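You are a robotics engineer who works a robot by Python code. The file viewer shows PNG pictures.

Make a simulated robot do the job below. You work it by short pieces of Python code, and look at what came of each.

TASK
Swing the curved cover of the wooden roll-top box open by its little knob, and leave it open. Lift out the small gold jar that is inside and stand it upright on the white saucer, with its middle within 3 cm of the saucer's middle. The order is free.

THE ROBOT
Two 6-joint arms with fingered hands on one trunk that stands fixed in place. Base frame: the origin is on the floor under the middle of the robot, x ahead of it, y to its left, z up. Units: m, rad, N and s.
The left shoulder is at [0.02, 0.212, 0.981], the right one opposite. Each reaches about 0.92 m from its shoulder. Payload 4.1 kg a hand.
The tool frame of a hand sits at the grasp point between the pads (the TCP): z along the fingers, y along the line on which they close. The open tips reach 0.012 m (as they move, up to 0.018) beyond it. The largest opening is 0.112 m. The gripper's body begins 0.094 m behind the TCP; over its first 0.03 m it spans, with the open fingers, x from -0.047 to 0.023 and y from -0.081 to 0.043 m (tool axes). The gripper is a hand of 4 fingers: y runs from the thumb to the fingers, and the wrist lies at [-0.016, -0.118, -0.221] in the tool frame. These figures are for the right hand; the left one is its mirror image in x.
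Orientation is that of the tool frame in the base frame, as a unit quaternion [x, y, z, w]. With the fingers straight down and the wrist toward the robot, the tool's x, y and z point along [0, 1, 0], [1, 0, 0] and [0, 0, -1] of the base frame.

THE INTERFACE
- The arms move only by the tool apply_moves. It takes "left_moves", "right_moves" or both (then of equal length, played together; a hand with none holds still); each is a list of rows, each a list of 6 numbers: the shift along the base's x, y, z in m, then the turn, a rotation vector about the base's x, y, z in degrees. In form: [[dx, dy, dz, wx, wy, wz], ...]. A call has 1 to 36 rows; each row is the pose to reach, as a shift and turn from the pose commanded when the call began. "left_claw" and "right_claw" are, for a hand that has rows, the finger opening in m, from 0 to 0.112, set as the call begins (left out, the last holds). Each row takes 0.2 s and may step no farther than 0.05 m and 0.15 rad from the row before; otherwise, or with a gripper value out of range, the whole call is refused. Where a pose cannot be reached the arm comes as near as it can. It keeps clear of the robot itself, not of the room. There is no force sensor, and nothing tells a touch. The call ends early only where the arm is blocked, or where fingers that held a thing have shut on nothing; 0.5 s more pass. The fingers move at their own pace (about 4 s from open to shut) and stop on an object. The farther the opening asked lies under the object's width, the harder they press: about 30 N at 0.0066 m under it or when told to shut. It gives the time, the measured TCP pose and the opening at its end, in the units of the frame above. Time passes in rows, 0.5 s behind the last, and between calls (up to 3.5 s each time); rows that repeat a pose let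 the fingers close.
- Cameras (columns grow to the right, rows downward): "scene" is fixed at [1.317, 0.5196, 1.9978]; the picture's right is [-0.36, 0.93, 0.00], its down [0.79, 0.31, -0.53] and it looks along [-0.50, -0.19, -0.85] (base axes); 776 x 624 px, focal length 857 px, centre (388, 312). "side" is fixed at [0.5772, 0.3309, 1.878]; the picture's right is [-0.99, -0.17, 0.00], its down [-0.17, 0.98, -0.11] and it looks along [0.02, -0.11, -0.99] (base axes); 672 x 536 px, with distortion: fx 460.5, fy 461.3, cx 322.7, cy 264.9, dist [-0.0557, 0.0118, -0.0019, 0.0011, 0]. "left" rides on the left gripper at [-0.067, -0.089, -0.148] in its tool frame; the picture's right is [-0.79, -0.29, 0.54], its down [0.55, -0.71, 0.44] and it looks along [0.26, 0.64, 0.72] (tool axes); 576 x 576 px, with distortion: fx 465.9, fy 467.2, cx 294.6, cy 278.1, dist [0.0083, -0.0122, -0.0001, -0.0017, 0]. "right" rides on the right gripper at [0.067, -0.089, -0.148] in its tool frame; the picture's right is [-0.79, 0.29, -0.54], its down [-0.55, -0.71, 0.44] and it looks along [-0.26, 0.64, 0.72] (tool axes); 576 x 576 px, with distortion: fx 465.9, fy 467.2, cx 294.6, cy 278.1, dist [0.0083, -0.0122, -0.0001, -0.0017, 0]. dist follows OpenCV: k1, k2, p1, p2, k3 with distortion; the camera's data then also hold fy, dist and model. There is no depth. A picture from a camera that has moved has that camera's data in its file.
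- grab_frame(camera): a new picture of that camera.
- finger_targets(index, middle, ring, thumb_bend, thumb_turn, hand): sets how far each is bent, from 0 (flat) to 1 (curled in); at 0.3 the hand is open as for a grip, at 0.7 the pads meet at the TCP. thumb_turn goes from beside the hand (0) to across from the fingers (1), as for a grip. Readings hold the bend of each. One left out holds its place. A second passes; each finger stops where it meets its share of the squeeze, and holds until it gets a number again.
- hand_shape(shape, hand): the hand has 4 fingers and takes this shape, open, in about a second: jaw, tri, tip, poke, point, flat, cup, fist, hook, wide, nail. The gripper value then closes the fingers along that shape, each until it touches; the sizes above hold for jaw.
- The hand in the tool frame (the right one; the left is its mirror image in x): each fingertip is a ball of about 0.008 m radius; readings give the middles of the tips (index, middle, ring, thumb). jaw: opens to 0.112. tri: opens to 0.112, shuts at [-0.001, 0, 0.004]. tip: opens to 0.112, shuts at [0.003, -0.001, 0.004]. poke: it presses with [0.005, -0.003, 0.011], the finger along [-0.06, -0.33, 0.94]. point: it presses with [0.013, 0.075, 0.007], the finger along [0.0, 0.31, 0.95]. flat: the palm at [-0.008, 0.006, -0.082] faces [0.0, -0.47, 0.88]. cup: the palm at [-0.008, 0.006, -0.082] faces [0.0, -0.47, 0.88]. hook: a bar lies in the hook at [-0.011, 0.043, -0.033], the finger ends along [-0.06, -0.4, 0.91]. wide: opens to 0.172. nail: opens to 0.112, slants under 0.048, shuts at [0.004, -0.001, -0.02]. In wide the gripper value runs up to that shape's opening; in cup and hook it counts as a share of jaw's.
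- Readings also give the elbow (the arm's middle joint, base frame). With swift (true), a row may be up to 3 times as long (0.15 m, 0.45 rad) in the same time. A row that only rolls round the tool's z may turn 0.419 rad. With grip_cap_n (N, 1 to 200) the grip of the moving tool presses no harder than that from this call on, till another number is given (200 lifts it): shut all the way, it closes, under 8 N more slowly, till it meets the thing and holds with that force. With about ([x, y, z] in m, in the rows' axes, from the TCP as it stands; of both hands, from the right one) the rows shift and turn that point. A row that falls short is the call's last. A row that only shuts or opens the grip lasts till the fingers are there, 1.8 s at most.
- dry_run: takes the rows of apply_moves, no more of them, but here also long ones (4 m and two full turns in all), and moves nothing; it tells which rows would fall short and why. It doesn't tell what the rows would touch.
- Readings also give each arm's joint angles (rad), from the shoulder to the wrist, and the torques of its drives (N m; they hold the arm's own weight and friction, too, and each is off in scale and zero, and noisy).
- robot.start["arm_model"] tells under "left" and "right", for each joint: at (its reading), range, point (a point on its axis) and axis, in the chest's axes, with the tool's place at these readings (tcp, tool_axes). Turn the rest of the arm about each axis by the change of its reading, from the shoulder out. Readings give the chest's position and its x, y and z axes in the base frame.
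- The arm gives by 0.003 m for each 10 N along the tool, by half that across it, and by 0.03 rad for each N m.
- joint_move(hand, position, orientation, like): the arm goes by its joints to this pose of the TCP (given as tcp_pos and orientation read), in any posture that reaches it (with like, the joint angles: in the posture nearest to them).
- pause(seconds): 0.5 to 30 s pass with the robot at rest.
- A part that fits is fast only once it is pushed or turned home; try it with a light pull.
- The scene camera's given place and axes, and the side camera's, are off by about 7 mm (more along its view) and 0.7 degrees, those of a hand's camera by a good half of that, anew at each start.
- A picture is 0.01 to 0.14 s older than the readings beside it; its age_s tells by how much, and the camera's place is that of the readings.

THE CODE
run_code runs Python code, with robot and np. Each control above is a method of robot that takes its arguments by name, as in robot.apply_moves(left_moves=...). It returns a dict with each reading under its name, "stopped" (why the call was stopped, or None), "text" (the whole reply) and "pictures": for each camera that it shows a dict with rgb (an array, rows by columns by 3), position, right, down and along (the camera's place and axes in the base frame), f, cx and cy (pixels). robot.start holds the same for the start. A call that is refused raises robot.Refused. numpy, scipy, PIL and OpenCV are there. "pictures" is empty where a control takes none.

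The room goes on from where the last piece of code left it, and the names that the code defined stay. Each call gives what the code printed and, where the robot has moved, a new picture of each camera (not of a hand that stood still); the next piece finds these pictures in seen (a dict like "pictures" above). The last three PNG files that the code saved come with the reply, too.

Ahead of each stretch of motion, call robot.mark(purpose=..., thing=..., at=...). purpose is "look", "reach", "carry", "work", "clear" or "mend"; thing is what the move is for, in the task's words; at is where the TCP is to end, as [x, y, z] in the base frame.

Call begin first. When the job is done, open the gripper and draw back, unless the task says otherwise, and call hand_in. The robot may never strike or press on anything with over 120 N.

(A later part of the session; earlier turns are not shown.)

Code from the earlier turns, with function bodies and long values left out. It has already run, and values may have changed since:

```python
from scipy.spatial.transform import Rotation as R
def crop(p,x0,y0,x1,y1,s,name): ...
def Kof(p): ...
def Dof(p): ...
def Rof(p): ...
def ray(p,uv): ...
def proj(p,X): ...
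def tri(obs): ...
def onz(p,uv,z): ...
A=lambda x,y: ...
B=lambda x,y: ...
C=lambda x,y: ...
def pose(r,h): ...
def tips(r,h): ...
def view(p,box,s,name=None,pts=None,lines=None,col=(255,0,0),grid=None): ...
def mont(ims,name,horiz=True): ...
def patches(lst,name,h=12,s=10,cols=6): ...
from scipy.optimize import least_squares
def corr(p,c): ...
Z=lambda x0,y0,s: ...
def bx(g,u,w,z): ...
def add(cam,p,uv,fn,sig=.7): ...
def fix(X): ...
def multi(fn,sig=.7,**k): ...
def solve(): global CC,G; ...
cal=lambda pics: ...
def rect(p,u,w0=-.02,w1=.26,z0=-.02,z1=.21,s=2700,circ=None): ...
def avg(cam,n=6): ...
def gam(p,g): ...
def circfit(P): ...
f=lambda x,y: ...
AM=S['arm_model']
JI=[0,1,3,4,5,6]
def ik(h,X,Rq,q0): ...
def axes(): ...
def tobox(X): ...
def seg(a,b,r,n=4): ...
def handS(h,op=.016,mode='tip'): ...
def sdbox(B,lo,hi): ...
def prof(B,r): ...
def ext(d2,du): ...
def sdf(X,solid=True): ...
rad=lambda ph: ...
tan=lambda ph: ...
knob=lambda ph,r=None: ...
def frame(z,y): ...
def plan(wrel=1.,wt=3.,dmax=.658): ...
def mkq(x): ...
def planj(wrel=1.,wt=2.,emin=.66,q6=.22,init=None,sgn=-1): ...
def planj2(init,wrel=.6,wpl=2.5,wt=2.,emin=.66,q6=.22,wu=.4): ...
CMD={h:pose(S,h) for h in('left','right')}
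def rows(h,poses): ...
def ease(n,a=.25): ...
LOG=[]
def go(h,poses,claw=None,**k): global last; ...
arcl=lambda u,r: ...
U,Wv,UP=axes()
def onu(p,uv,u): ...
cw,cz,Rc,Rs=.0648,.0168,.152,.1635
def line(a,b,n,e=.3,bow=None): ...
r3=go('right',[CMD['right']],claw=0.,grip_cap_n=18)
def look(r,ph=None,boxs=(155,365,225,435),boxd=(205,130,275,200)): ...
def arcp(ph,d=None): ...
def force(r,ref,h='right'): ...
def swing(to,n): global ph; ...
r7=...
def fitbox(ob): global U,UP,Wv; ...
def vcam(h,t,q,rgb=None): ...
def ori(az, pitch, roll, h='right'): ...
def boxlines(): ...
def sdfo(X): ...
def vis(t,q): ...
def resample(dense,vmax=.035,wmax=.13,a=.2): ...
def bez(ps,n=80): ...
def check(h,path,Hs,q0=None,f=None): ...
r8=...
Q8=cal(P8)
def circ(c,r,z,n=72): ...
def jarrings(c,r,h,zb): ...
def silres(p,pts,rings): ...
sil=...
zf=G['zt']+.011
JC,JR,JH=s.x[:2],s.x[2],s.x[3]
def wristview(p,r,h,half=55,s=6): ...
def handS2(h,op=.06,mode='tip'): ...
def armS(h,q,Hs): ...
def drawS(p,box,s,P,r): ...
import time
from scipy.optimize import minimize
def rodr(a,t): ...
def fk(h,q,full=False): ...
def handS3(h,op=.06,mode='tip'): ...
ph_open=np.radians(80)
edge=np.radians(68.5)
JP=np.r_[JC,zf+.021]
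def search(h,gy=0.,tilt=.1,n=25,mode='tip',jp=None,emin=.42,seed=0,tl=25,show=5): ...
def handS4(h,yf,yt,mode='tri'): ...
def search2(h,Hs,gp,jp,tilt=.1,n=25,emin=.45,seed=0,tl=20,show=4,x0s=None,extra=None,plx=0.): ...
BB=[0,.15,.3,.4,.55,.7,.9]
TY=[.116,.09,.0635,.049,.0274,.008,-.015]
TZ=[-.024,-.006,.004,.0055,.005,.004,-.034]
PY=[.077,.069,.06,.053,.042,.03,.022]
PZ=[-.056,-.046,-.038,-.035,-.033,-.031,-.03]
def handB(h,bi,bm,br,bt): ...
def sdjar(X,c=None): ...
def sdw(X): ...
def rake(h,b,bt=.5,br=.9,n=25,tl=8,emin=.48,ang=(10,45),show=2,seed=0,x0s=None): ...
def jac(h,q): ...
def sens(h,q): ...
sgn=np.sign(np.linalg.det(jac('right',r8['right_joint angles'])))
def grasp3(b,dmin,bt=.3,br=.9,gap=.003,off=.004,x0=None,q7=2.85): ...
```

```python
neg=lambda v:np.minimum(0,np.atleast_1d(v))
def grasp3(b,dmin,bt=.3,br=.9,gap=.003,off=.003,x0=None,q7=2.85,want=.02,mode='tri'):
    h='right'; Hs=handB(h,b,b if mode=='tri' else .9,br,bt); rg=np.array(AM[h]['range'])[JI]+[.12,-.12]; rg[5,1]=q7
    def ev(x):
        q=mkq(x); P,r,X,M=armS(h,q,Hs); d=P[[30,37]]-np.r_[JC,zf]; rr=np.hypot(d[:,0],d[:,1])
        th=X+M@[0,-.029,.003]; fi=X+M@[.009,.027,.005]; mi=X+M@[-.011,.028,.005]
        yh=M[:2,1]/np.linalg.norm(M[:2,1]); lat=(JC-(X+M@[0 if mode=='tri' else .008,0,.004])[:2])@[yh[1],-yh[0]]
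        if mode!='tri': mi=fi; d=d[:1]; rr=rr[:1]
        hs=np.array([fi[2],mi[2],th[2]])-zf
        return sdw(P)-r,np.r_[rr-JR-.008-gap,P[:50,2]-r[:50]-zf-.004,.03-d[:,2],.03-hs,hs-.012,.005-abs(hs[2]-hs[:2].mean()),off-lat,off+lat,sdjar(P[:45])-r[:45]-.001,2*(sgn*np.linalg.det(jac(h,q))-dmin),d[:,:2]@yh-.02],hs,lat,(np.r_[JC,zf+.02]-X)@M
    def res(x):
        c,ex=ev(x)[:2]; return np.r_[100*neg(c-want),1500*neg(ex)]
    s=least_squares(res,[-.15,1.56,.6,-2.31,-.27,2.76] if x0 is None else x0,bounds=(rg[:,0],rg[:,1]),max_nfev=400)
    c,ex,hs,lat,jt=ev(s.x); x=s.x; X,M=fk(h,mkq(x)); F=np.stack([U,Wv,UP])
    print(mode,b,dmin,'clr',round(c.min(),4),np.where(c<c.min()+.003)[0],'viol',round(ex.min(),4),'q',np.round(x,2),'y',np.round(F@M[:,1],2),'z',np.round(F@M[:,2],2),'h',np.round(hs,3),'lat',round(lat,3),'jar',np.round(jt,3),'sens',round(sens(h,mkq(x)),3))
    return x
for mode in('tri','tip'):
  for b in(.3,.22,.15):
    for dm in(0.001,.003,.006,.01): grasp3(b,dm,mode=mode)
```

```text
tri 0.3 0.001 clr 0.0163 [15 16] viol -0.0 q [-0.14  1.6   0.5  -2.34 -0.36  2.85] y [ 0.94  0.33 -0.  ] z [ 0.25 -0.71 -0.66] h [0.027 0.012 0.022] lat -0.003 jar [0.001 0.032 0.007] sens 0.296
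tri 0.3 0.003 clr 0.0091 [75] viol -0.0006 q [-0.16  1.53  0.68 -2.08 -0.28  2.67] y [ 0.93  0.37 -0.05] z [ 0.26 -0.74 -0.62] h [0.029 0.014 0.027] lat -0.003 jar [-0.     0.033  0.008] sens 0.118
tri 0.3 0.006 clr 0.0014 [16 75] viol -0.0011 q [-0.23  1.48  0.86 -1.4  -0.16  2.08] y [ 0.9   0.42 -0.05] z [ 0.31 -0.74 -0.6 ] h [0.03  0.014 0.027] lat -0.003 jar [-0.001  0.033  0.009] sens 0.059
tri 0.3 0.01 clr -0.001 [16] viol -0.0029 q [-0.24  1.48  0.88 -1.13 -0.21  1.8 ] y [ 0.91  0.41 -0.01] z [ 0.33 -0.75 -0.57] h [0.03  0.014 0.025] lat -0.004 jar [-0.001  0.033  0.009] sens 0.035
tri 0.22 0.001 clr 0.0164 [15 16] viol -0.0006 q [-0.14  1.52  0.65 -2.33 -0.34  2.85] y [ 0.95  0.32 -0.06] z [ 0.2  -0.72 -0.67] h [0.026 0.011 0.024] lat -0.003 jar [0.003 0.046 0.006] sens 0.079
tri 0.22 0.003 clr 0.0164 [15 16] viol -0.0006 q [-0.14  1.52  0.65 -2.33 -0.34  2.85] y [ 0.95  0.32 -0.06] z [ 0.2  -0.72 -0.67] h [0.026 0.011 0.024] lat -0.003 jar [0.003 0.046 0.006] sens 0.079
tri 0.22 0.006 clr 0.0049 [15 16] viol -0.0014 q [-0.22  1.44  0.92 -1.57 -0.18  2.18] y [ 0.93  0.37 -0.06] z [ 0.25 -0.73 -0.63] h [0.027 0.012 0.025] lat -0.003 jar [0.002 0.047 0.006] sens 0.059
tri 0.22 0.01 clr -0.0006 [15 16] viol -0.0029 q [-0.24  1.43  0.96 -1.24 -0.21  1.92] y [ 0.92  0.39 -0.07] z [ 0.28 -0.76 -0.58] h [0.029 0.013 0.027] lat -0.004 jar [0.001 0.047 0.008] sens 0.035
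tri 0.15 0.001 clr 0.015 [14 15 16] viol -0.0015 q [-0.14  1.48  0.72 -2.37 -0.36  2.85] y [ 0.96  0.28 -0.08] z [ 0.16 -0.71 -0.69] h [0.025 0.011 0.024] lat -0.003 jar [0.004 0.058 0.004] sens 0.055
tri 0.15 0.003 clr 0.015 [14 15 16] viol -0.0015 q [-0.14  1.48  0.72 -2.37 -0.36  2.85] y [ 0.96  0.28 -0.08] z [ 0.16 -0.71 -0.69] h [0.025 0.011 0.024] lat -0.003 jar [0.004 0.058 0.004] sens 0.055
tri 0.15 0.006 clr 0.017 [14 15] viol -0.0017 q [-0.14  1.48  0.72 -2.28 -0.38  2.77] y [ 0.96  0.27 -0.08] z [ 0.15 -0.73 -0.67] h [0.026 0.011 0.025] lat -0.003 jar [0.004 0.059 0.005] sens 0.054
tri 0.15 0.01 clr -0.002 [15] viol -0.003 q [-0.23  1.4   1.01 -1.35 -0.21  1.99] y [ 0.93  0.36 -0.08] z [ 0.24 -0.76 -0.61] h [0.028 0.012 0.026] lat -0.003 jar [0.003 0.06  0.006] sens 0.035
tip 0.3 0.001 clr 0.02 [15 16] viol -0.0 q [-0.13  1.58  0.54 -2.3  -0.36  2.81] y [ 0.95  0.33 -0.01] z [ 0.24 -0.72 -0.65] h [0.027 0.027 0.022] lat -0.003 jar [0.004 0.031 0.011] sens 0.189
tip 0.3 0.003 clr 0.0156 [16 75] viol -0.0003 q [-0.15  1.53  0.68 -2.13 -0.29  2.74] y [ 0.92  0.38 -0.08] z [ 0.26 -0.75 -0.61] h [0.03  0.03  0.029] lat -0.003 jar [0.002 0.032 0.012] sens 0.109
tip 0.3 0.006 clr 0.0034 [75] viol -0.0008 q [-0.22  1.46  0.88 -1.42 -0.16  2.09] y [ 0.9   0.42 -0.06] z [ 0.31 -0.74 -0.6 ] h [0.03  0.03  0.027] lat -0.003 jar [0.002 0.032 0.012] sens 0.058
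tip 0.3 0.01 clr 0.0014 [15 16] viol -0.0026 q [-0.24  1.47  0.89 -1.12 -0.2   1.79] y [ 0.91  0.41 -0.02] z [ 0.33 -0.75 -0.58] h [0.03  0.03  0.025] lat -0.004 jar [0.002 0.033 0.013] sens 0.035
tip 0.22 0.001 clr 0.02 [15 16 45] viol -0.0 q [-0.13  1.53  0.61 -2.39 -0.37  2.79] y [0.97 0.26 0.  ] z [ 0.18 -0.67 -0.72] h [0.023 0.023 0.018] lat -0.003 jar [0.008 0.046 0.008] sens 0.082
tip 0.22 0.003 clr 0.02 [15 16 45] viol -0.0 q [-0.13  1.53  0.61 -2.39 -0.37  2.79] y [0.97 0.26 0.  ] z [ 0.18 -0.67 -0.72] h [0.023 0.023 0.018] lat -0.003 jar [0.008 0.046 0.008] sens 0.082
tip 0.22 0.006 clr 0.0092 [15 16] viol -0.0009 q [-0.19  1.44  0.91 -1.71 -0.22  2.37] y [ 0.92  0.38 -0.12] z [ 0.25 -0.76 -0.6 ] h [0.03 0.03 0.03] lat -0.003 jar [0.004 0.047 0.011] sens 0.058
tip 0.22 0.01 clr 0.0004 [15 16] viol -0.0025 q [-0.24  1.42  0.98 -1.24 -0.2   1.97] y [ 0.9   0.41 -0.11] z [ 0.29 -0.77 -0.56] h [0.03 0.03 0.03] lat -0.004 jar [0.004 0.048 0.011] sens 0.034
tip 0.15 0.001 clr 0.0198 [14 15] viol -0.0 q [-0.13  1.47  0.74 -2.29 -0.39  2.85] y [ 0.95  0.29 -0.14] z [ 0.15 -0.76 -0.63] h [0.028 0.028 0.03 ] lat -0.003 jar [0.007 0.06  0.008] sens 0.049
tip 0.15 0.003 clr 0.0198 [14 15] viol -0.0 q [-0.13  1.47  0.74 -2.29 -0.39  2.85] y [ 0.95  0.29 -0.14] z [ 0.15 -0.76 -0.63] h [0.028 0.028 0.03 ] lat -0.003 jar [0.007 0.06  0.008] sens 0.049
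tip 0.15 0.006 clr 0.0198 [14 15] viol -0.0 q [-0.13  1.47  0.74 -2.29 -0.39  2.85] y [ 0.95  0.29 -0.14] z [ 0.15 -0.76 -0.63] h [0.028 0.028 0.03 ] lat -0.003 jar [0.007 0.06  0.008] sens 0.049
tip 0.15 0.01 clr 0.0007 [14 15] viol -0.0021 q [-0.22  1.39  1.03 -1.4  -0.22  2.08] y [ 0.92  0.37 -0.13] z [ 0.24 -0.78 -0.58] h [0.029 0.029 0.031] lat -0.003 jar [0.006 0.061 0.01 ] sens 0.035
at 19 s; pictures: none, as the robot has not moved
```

```python
xg=grasp3(.2,.004,x0=[-.14,1.52,.65,-2.33,-.34,2.8],q7=2.82)
Xg,Mg=fk('right',mkq(xg)); Rg=R.from_matrix(Mg); Xg=Xg+.002*UP
HG=handB('right',.2,.2,.9,.4)
def check2(h,path,Hs,q0=None,jar=None,quiet=False):
    q0=np.array(last[h+'_joint angles']) if q0 is None else q0; cs=[];es=[];dq=[]
    for t,q in path:
        qn,e=ik(h,t,q,q0); dq.append(np.abs(qn-q0).max()); q0=qn; P,r,X,M=armS(h,q0,Hs); c=sdw(P)-r; cs.append(c.min()); es.append(e)
        if not quiet: print(np.round(t,3),'clr',round(c.min(),3),c.argmin(),'low',round((P[:,2]-r).min()-G['zt'],3),'jar',round((sdjar(P,jar)-r).min(),3),np.round(q0[JI],2),round(e,4),round(np.linalg.det(jac(h,q0)),4))
    return min(cs),max(es),max(dq),q0
preg=(Xg-.055*Mg[:,2],Rg)
p1=resample(bez([CMD['right'],(Xg-.11*Mg[:,2]-.01*U,Rg),preg]),vmax=.025)
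p2=line(preg,(Xg,Rg),6)
print(check2('right',p1+p2,HG))
for k in(0,.002,.004,.006,.009): print(k,robot.dry_run(right_moves=rows('right',p1+p2+[(Xg+k*U,Rg)]))['text'].split('\n')[0])
for r in LOG: print(np.round(fk('right',r['right_joint angles'])[0]-r['right_tcp_pos'],4),end=' ')
```

```text
tri 0.2 0.004 clr 0.0153 [15 16] viol -0.0009 q [-0.15  1.5   0.7  -2.31 -0.33  2.82] y [ 0.95  0.31 -0.06] z [ 0.19 -0.72 -0.67] h [0.026 0.011 0.024] lat -0.003 jar [0.003 0.05  0.005] sens 0.07
[ 0.754 -0.04   0.902] clr 0.065 23 low 0.129 jar 0.175 [ 0.03  1.06  1.2  -1.79 -0.56  1.74] 0.0 -0.0226
[ 0.757 -0.021  0.891] clr 0.054 23 low 0.122 jar 0.155 [-0.01  1.08  1.2  -1.77 -0.49  1.84] 0.0 -0.0198
[ 0.76  -0.001  0.879] clr 0.05 22 low 0.114 jar 0.132 [-0.04  1.11  1.19 -1.78 -0.42  1.96] 0.0 -0.0168
[0.763 0.018 0.867] clr 0.05 22 low 0.105 jar 0.11 [-0.07  1.15  1.16 -1.82 -0.37  2.1 ] 0.0 -0.0139
[0.767 0.037 0.854] clr 0.055 22 low 0.09 jar 0.088 [-0.09  1.2   1.1  -1.91 -0.33  2.28] 0.0 -0.0112
[0.77  0.056 0.841] clr 0.047 22 low 0.075 jar 0.066 [-0.1   1.25  1.03 -2.03 -0.32  2.46] 0.0 -0.0091
[0.773 0.074 0.827] clr 0.042 19 low 0.061 jar 0.047 [-0.11  1.31  0.94 -2.15 -0.32  2.62] 0.0 -0.0076
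[0.775 0.081 0.821] clr 0.039 19 low 0.054 jar 0.038 [-0.12  1.35  0.89 -2.2  -0.33  2.68] 0.0 -0.0071
[0.775 0.085 0.818] clr 0.039 19 low 0.051 jar 0.034 [-0.12  1.36  0.88 -2.2  -0.32  2.68] 0.0 -0.0068
[0.775 0.093 0.811] clr 0.039 19 low 0.044 jar 0.025 [-0.13  1.38  0.85 -2.2  -0.32  2.69] 0.0 -0.0063
[0.775 0.102 0.803] clr 0.033 14 low 0.036 jar 0.015 [-0.13  1.41  0.82 -2.22 -0.32  2.71] 0.0 -0.0057
[0.775 0.111 0.795] clr 0.026 15 low 0.028 jar 0.007 [-0.14  1.45  0.78 -2.25 -0.32  2.75] 0.0 -0.0051
[0.775 0.119 0.787] clr 0.019 15 low 0.021 jar 0.003 [-0.14  1.48  0.72 -2.29 -0.33  2.8 ] 0.0 -0.0045
[0.775 0.122 0.784] clr 0.016 15 low 0.017 jar 0.002 [-0.15  1.5   0.7  -2.32 -0.33  2.83] 0.0 -0.0042
(0.016175517878066863, 2.2373355570462957e-08, 0.18642037378904908, array([-0.1465,  1.4968,  0.    ,  0.6967, -2.3188, -0.3342,  2.8265]))
0 every row is in reach
0.002 every row is in reach
0.004 every row is in reach
0.006 every row is in reach
0.009 right hand would fall short: row 15 (row 15: joint 6 at its end (1 is at the shoulder); short by 0.004 m and 0.0 rad; no clear posture reaches the last pose from here; it does with the tool turned by [0.332, -0.262, -0.297] rad about the base axes)
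[0.0006 0.0012 0.0003] [-0.     -0.0004  0.0011] [-0.0002  0.0003 -0.001 ] [-0.0008 -0.0002 -0.0004] [-0.0002 -0.0002 -0.0007] [-0.0004 -0.0005 -0.0013] [ 0.0001 -0.0015 -0.0002] [ 0.0007 -0.0006  0.0005] [ 0.001  -0.0006 -0.0007]
at 19 s; pictures: scene, side
```

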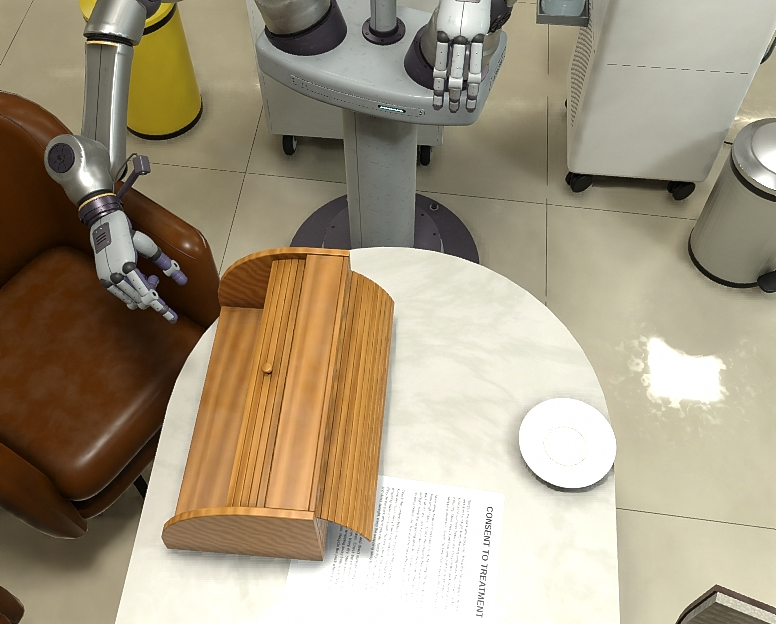

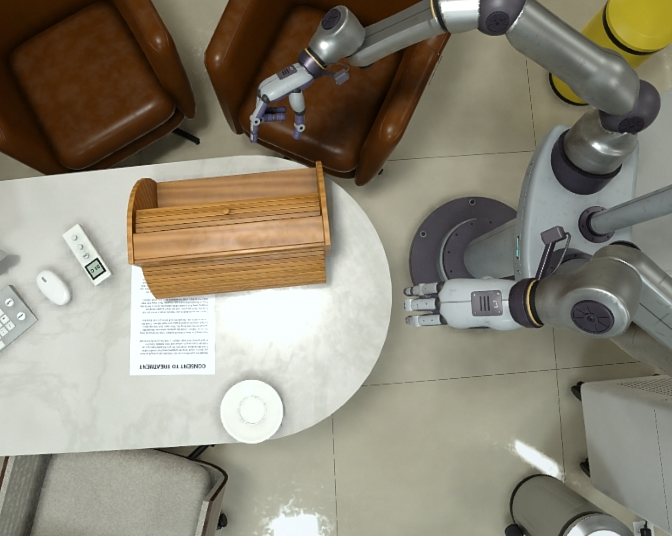

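```python
robot.mark(purpose='reach',thing='small gold jar',at=[float(v) for v in Xg])
r=robot.finger_targets(index=.2,middle=.2,ring=.94,thumb_bend=.45,thumb_turn=1.,hand='right'); print(r['right_fingertips'],r['right_bend'],r['right_width'],r['right_shape'],r['time_s'])
r9=go('right',p1)
P9={k:avg(k,3) for k in('right','scene','side')}; Q9=cal(P9)
view(gam(Q9['right'],.7),(130,200,400,500),4,'a.png',lines=jarrings(JC,JR,JH,zf),pts=tips(r9,'right'))
P,r_,_,_=armS('right',r9['right_joint angles'],HG)
mont([drawS(Q9['scene'],(130,160,330,400),3,P,r_),drawS(Q9['side'],(210,80,390,230),4,P,r_)],'b.png')
```

```text
[[0.013, 0.0752, -0.0015], [-0.0104, 0.0033, -0.0125], [-0.0274, -0.0265, -0.0447], [-0.0005, -0.0433, 0.0035]] [0.24, 0.76, 0.94, 0.47, 0.99] 0.1039 fingers 20.1
stopped None t 22.2 tcp [0.7739 0.0811 0.8219] err [-0.0011 -0.0003  0.0008] [ 0.32 -0.14 -0.24] w 0.109
 q [-0.12, 1.342, 0.0, 0.906, -2.159, -0.316, 2.646] tau [-10.24, -30.11, 0.38, -7.65, 0.56, 0.12, -0.08]
 tips [[0.0149, 0.0794, -0.0037], [-0.0113, 0.0678, 0.0021], [-0.0274, -0.0265, -0.0447], [-0.0005, -0.0433, 0.0035]] [0.2, 0.28, 0.94, 0.53, 0.99]
at 22 s; pictures: scene, right, side, a.png, b.png
```

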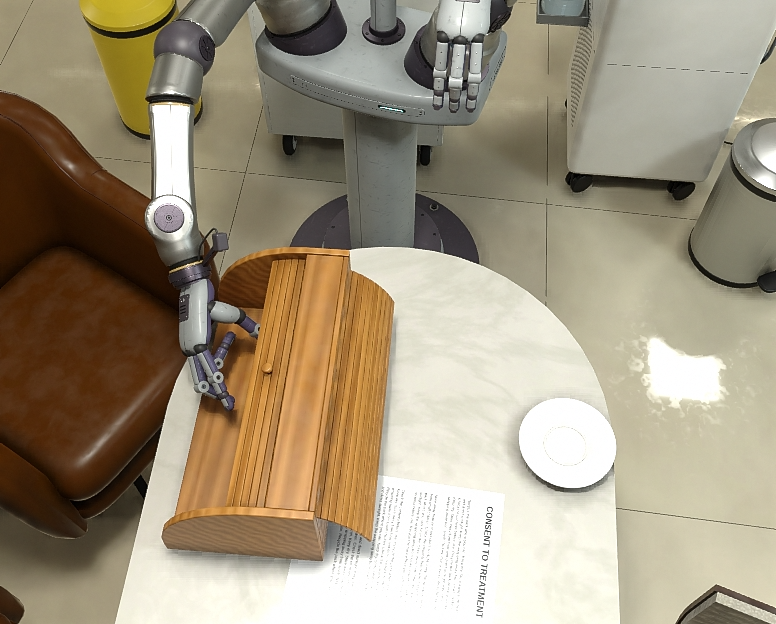

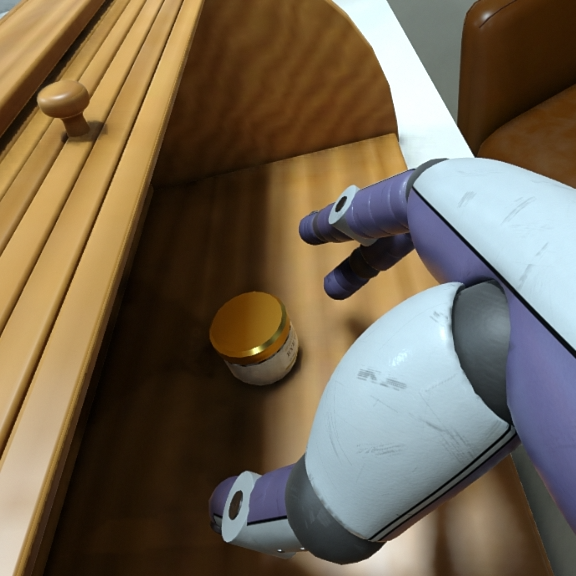

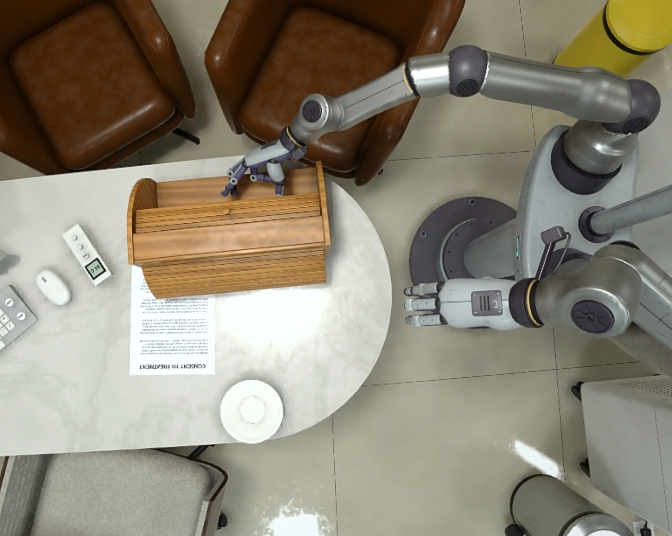

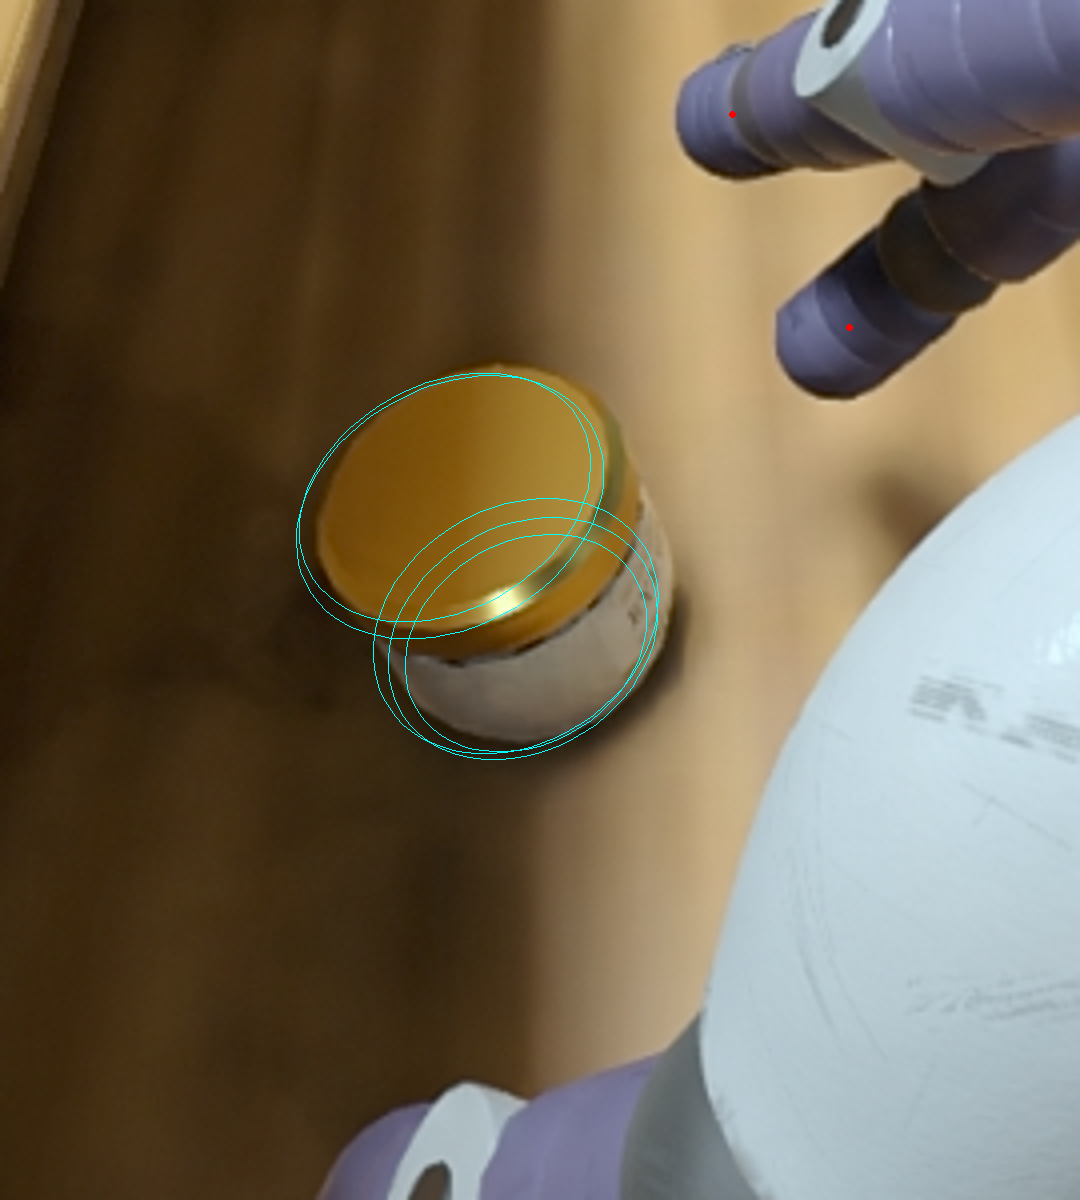

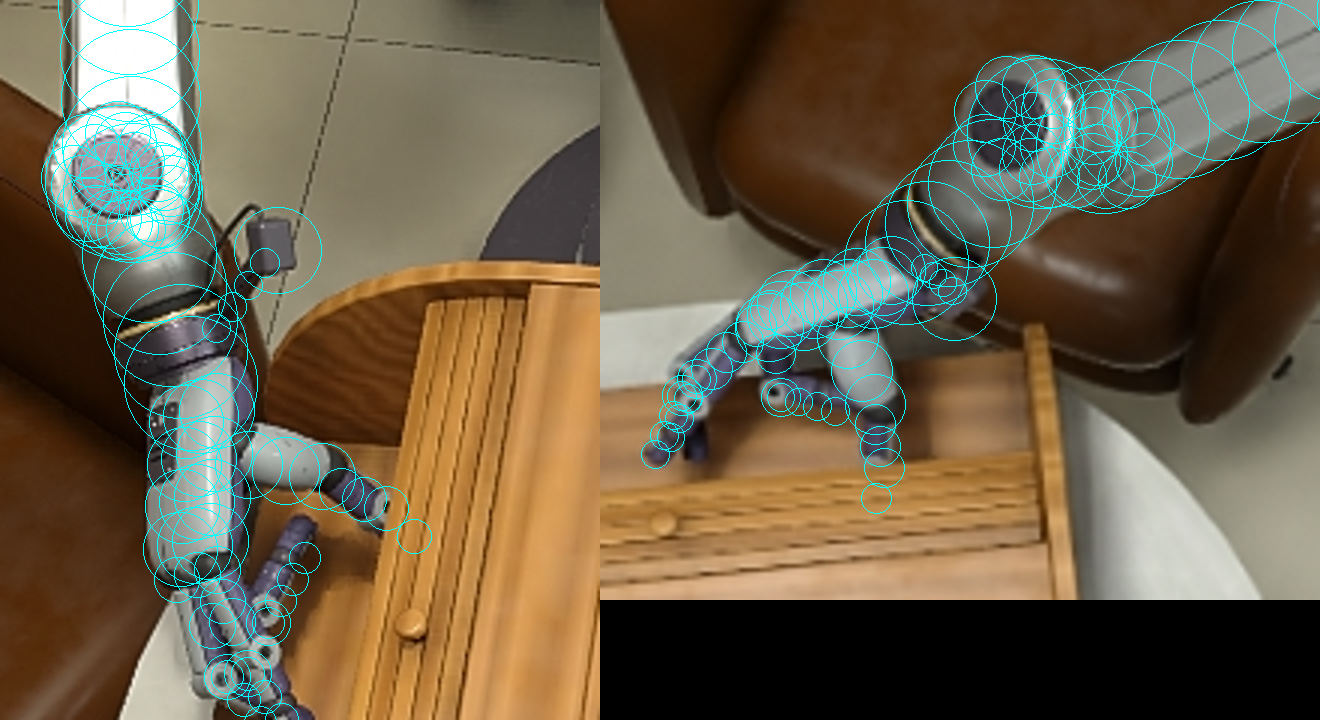

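```python
r9b=robot.grab_frame(camera='right'); print({k:v for k,v in r9b.items() if k.startswith('right') or k=='time_s'})
Q9['right']=corr(avg('right',3),CC['right'])
z=Z(130,200,4)
sil9=[z(*a) for a in [(316,530),(335,460),(390,398),(450,371),(500,363),(560,374),(605,410),(645,490),(672,560),(676,600),(660,655),(610,715),(530,742),(470,735),(420,707),(375,640),(330,580)]]
f=lambda x:np.r_[np.array(silres(Q8['right'],sil,jarrings(x[:2],x[2],x[3],x[4])))*.35,silres(Q9['right'],sil9,jarrings(x[:2],x[2],x[3],x[4])),(x[4]-zf)*1500]
s=least_squares(f,[*JC,JR,JH,zf],diff_step=1e-3); print(s.x,np.round(s.fun,1),zf)
JC,JR,JH=s.x[:2],s.x[2],s.x[3]
view(gam(Q9['right'],.7),(0,0,480,576),2,'a.png',lines=jarrings(JC,JR,JH,s.x[4])+boxlines()[1:],pts=[knob(ph_open)])
```

```text
{}
[0.8264 0.1234 0.0209 0.0357 0.7581] [-1.5 -1.1 -0.5 -0.2  0.1  0.5  0.9  1.   1.2  1.3  0.7 -0.  -0.5 -0.7 -0.9 -1.5 -1.4 -0.1  0.  -0.3  0.2  0.2 -0.   0.2 -0.8 -0.4 -0.5  0.1 -0.3  0.8  1.
  0.4  0.7 -0.5  0.6] 0.7577408596016201
at 22 s; pictures: a.png
```

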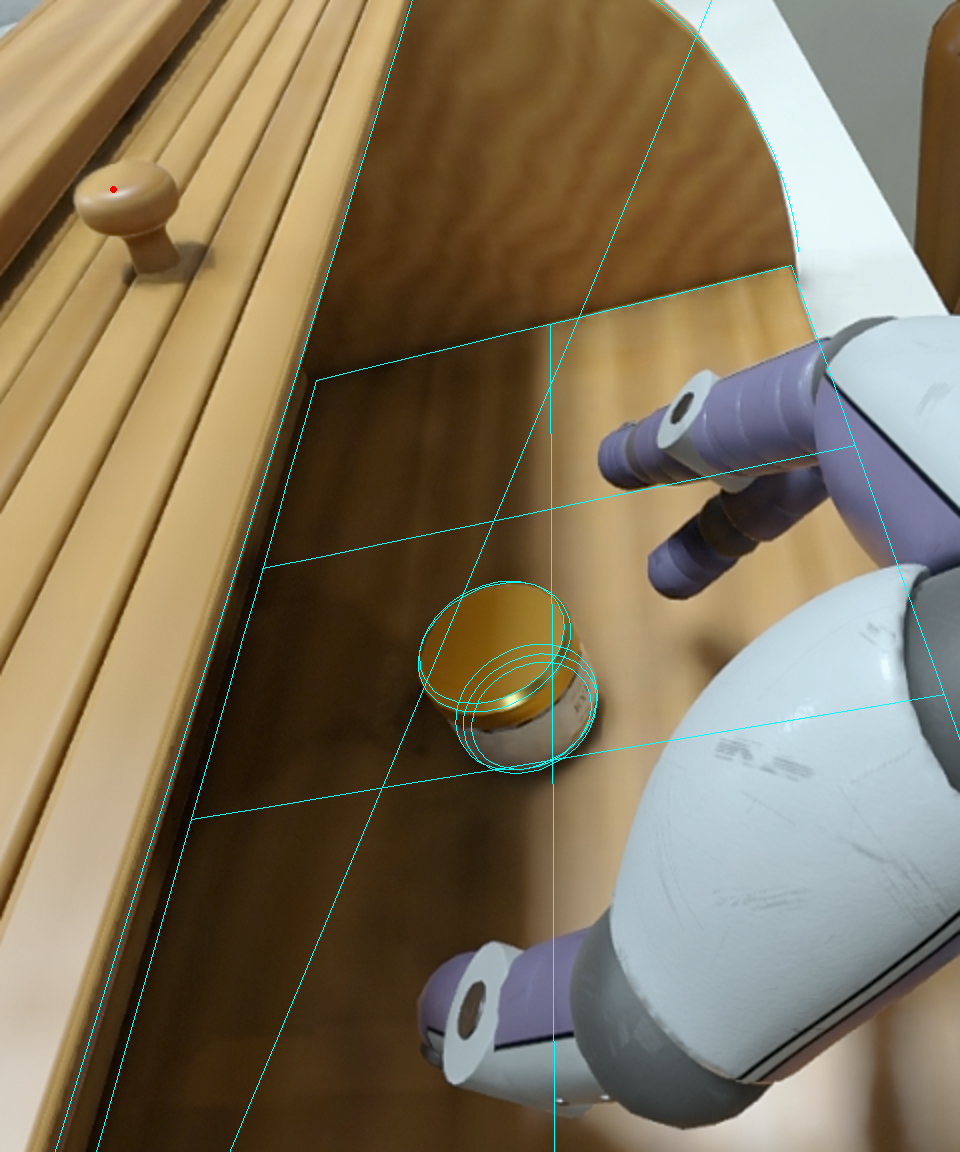

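```python
TY[1]=.088; TZ[1]=-.007
xg=grasp3(.2,.003,x0=xg,q7=2.83,gap=.0035,off=.002)
Xg,Mg=fk('right',mkq(xg)); Rg=R.from_matrix(Mg); Xg=Xg+.002*UP; HG=handB('right',.2,.2,.9,.45)
CMD['right']=((CMD['right'][0]+pose(r9,'right')[0])/2,CMD['right'][1])
mid=(Xg-.027*Mg[:,2],Rg)
pa=line(CMD['right'],mid,3); pb=line(mid,(Xg,Rg),4)
c,e,dq,_=check2('right',pa+pb,HG)
d=robot.dry_run(right_moves=rows('right',pa+pb+[(Xg+.002*U,Rg)]))['text']; print(d)
if c>.012 and e<.0005 and d.startswith('every'):
    robot.mark(purpose='reach',thing='small gold jar',at=[float(v) for v in Xg])
    r=go('right',pa)
    if r['right_fingertips'][1][1]>.077: r=go('right',pb)
    r10=r; Q10=cal({k:avg(k,2) for k in('right','scene','side')})
    view(gam(Q10['right'],.7),(180,150,450,450),4,'a.png',lines=jarrings(JC,JR,JH,zf),pts=tips(r,'right'))
    print(tobox(tips(r,'right')),sdjar(tips(r,'right'))-.008)
```

```text
tri 0.2 0.003 clr 0.0143 [15 16] viol -0.0011 q [-0.15  1.5   0.71 -2.3  -0.3   2.83] y [ 0.94  0.34 -0.07] z [ 0.21 -0.71 -0.67] h [0.026 0.011 0.024] lat -0.002 jar [0.003 0.048 0.004] sens 0.078
[0.775 0.087 0.816] clr 0.039 19 low 0.049 jar 0.03 [-0.12  1.36  0.89 -2.18 -0.31  2.67] 0.0 -0.0065
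[0.777 0.096 0.808] clr 0.037 14 low 0.041 jar 0.021 [-0.14  1.39  0.86 -2.17 -0.29  2.68] 0.0 -0.0056
[0.778 0.102 0.802] clr 0.031 14 low 0.035 jar 0.015 [-0.14  1.41  0.84 -2.17 -0.28  2.69] 0.0 -0.005
[0.778 0.106 0.799] clr 0.029 14 low 0.032 jar 0.012 [-0.14  1.42  0.82 -2.19 -0.28  2.71] 0.0 -0.0048
[0.778 0.112 0.793] clr 0.023 15 low 0.026 jar 0.006 [-0.15  1.45  0.79 -2.22 -0.29  2.75] 0.0 -0.0044
[0.778 0.119 0.787] clr 0.018 15 low 0.02 jar 0.004 [-0.15  1.48  0.74 -2.27 -0.3   2.8 ] 0.0 -0.004
[0.778 0.122 0.784] clr 0.015 15 low 0.017 jar 0.003 [-0.15  1.5   0.71 -2.31 -0.31  2.84] 0.0 -0.0037
every row is in reach
right fingertips at the last pose, as now bent (base frame): [[0.862, 0.124, 0.791], [0.847, 0.113, 0.769], [0.752, 0.076, 0.794], [0.738, 0.13, 0.784]]
stopped None t 23.3 tcp [0.7787 0.1036 0.8018] err [ 0.001   0.0016 -0.0003] [ 0.34 -0.21 -0.03] w 0.1106
 q [-0.141, 1.415, 0.0, 0.829, -2.169, -0.284, 2.691] tau [-10.38, -29.99, -0.03, -7.67, 0.52, 0.19, -0.02]
 tips [[0.0149, 0.0794, -0.0037], [-0.0105, 0.0825, 0.0002], [-0.0274, -0.0265, -0.0447], [-0.0002, -0.0447, 0.0038]] [0.2, 0.21, 0.94, 0.58, 0.98]
stopped None t 24.6 tcp [0.7786 0.1233 0.7846] err [0.0006 0.0012 0.0006] [ 0.34 -0.21 -0.03] w 0.1106
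 q [-0.152, 1.503, 0.0, 0.696, -2.299, -0.305, 2.833] tau [-10.21, -29.7, -0.09, -8.11, 0.67, 0.26, -0.09]
 tips [[0.0149, 0.0794, -0.0037], [-0.0107, 0.0841, 0.0009], [-0.0274, -0.0265, -0.0447], [-0.0002, -0.0447, 0.0038]] [0.2, 0.2, 0.94, 0.58, 0.98]
[[0.2478 0.1215 0.0465]
 [0.2463 0.1354 0.024 ]
 [0.1282 0.1411 0.0487]
 [0.1287 0.0836 0.038 ]] [0.0037 0.0083 0.0632 0.0635]
at 25 s; pictures: scene, right, side, a.png
```

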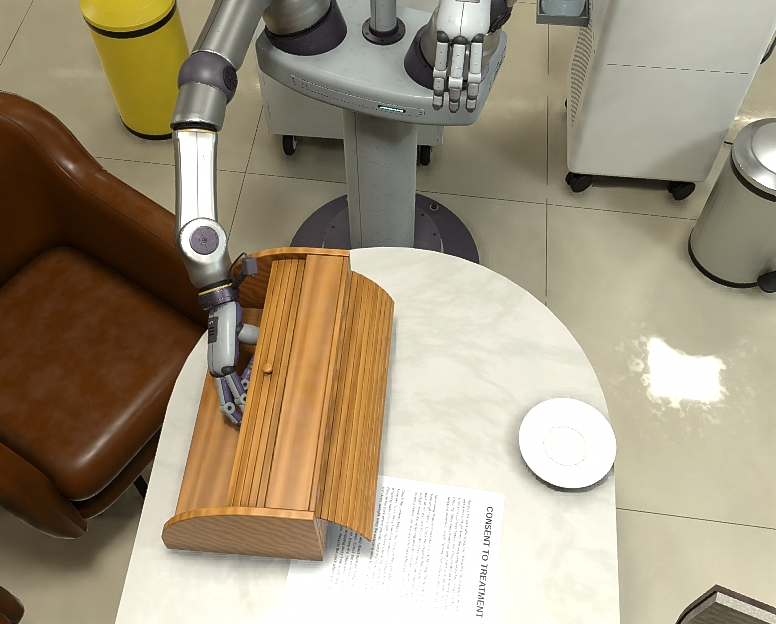

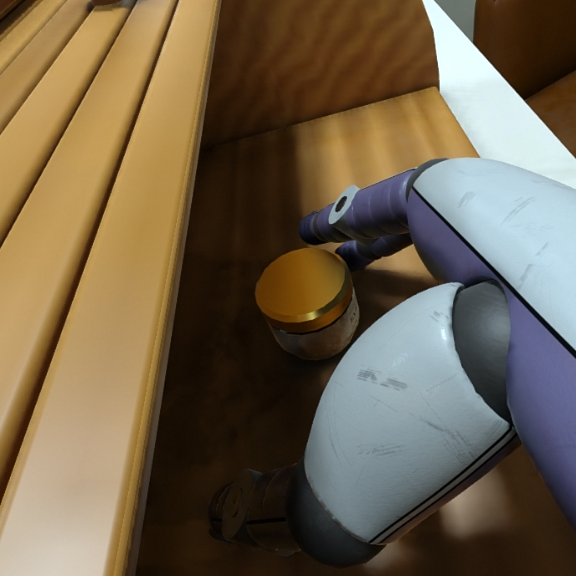

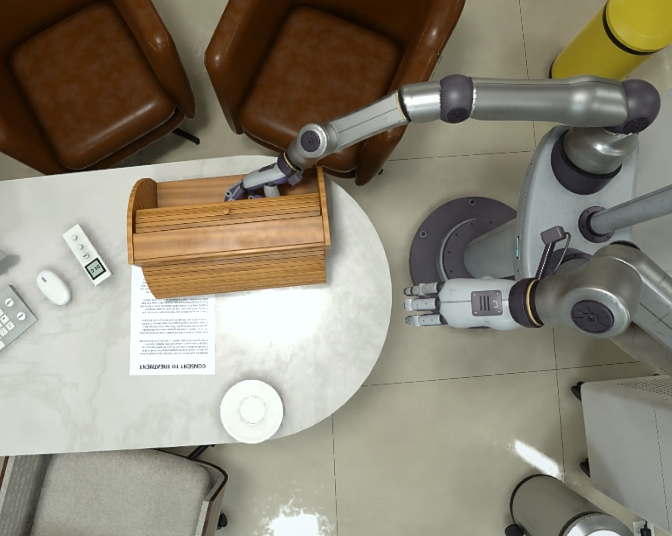

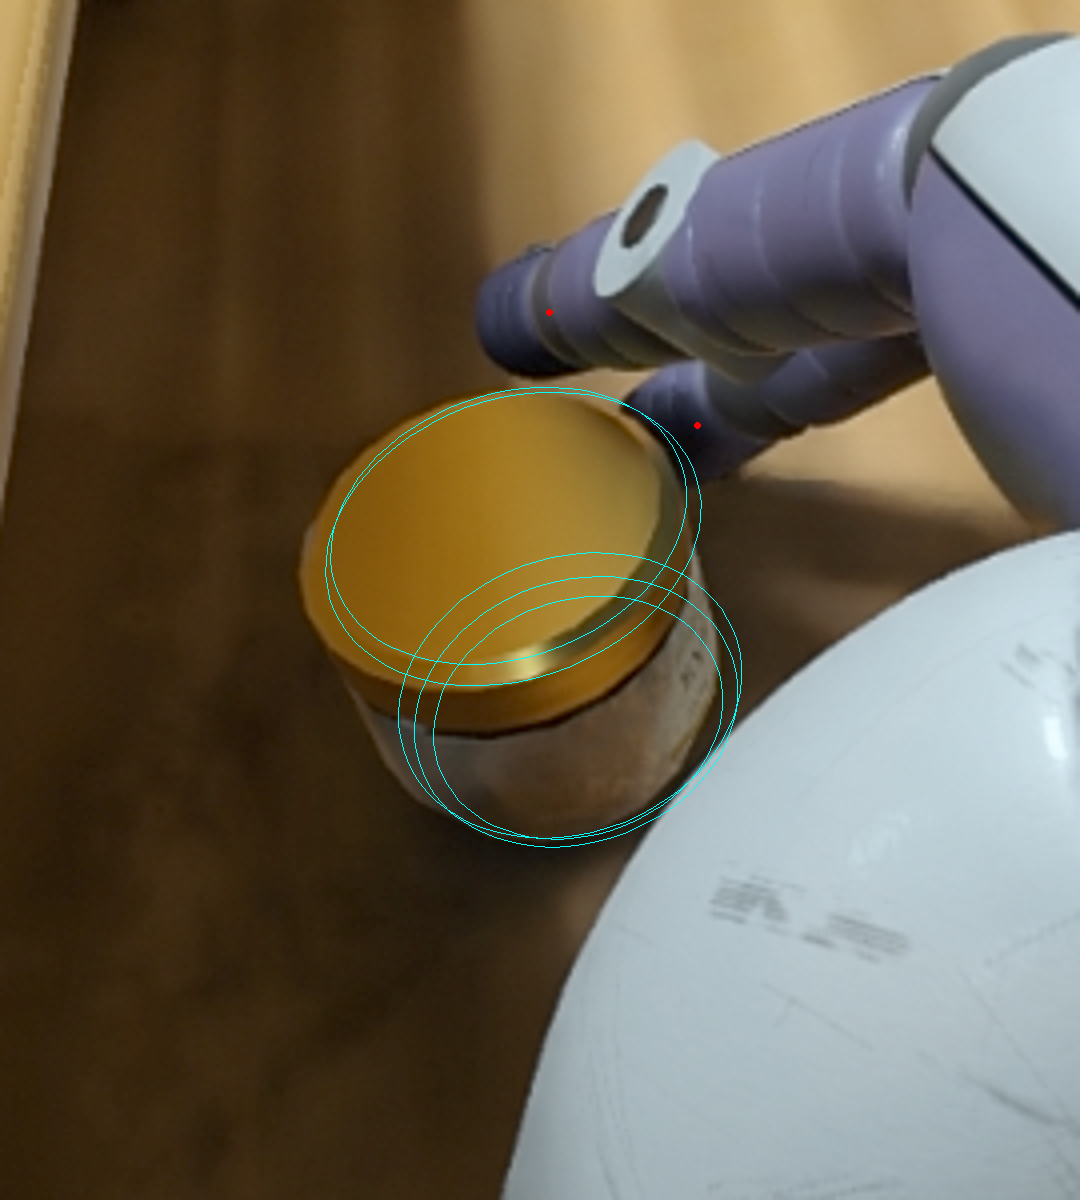

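```python
z=Z(180,150,4)
sil10=[z(*a) for a in [(300,575),(320,505),(380,440),(450,400),(520,388),(590,395),(650,432),(690,520),(717,650),(700,735),(640,805),(530,845),(450,822),(385,760),(325,640)]]
s=least_squares(lambda x:silres(Q10['right'],sil10,jarrings(x,JR,JH,zf)),JC,diff_step=1e-3); J10=s.x; print(J10,tobox([*J10,zf]),np.round(s.fun,1))
t,q=pose(r10,'right'); M=q.as_matrix(); yh=M[:2,1]/np.linalg.norm(M[:2,1]); nin=np.array([-yh[1],yh[0],0])
for nme,tp in dict(i0=(.0149,.0794,-.0037),m0=(-.0107,.084,.0005),i=(.0105,.045,.005),m=(-.011,.045,.0055),th=(0,-.014,.003)).items():
    P=t+M@tp; print(nme,'inward of jar',round((P-np.r_[J10,0])@nin,4),'h',round(P[2]-zf,4))
tg=(CMD['right'][0]+.004*nin-.0005*UP-.0005*U,Rg)
c,e,dq,_=check2('right',[tg],HG,jar=J10); d=robot.dry_run(right_moves=rows('right',[tg]))['text']; print(d)
if c>.010 and e<.0005 and d.startswith('every'):
    go('right',[tg])
    r=robot.finger_targets(index=.66,middle=.66,thumb_bend=.68,hand='right'); print(r['right_fingertips'],r['right_bend'],r['right_width'])
    r11=r=last=robot.pause(seconds=1.); print(r['right_fingertips'],r['right_bend'],r['right_width'],r['right_joint torques'],r['right_tcp_pos'])
    Q11=cal({k:avg(k,2) for k in('right','scene','side')})
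    view(gam(Q11['right'],.6),(160,220,430,520),4,'a.png',pts=tips(r,'right'))
```

```text
[0.8268 0.1262] [[0.2172 0.1111 0.011 ]] [-1.   0.   1.2  0.5  0.5 -0.6 -0.8 -1.6 -0.   1.1  1.  -0.5  0.3 -0.6 -0.5]
i0 inward of jar 0.0005 h 0.0355
m0 inward of jar -0.0134 h 0.0133
i inward of jar 0.0041 h 0.0286
m inward of jar -0.0098 h 0.0122
th inward of jar -0.0044 h 0.0257
[0.778 0.126 0.784] clr 0.013 16 low 0.016 jar 0.002 [-0.15  1.51  0.68 -2.35 -0.32  2.88] 0.0 -0.0036
every row is in reach
right fingertips at the last pose, as now bent (base frame): [[0.86, 0.128, 0.791], [0.861, 0.114, 0.769], [0.749, 0.079, 0.794], [0.734, 0.133, 0.784]]
stopped None t 25.2 tcp [0.7788 0.1276 0.7839] err [0.001  0.0016 0.0004] [ 0.34 -0.21 -0.03] w 0.1106
 q [-0.155, 1.518, 0.0, 0.658, -2.349, -0.319, 2.889] tau [-10.37, -30.21, -0.09, -8.31, 0.65, 0.29, -0.01]
 tips [[0.0149, 0.0794, -0.0037], [-0.0107, 0.0841, 0.0009], [-0.0274, -0.0265, -0.0447], [-0.0002, -0.0447, 0.0038]] [0.2, 0.2, 0.94, 0.58, 0.98]
[[0.0122, 0.0604, 0.0031], [-0.0108, 0.048, 0.0077], [-0.0274, -0.0265, -0.0447], [0.0006, -0.0115, 0.0033]] [0.32, 0.41, 0.94, 0.68, 1.0] 0.0577
[[0.0122, 0.0604, 0.0031], [-0.0111, 0.0415, 0.0081], [-0.0274, -0.0265, -0.0447], [0.0001, -0.0104, 0.0029]] [0.32, 0.45, 0.94, 0.68, 1.0] 0.0567 [-10.25, -30.53, -0.24, -8.22, 0.68, 0.49, -0.03] [0.7789, 0.1276, 0.7839]
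at 28 s; pictures: scene, right, side, a.png
```

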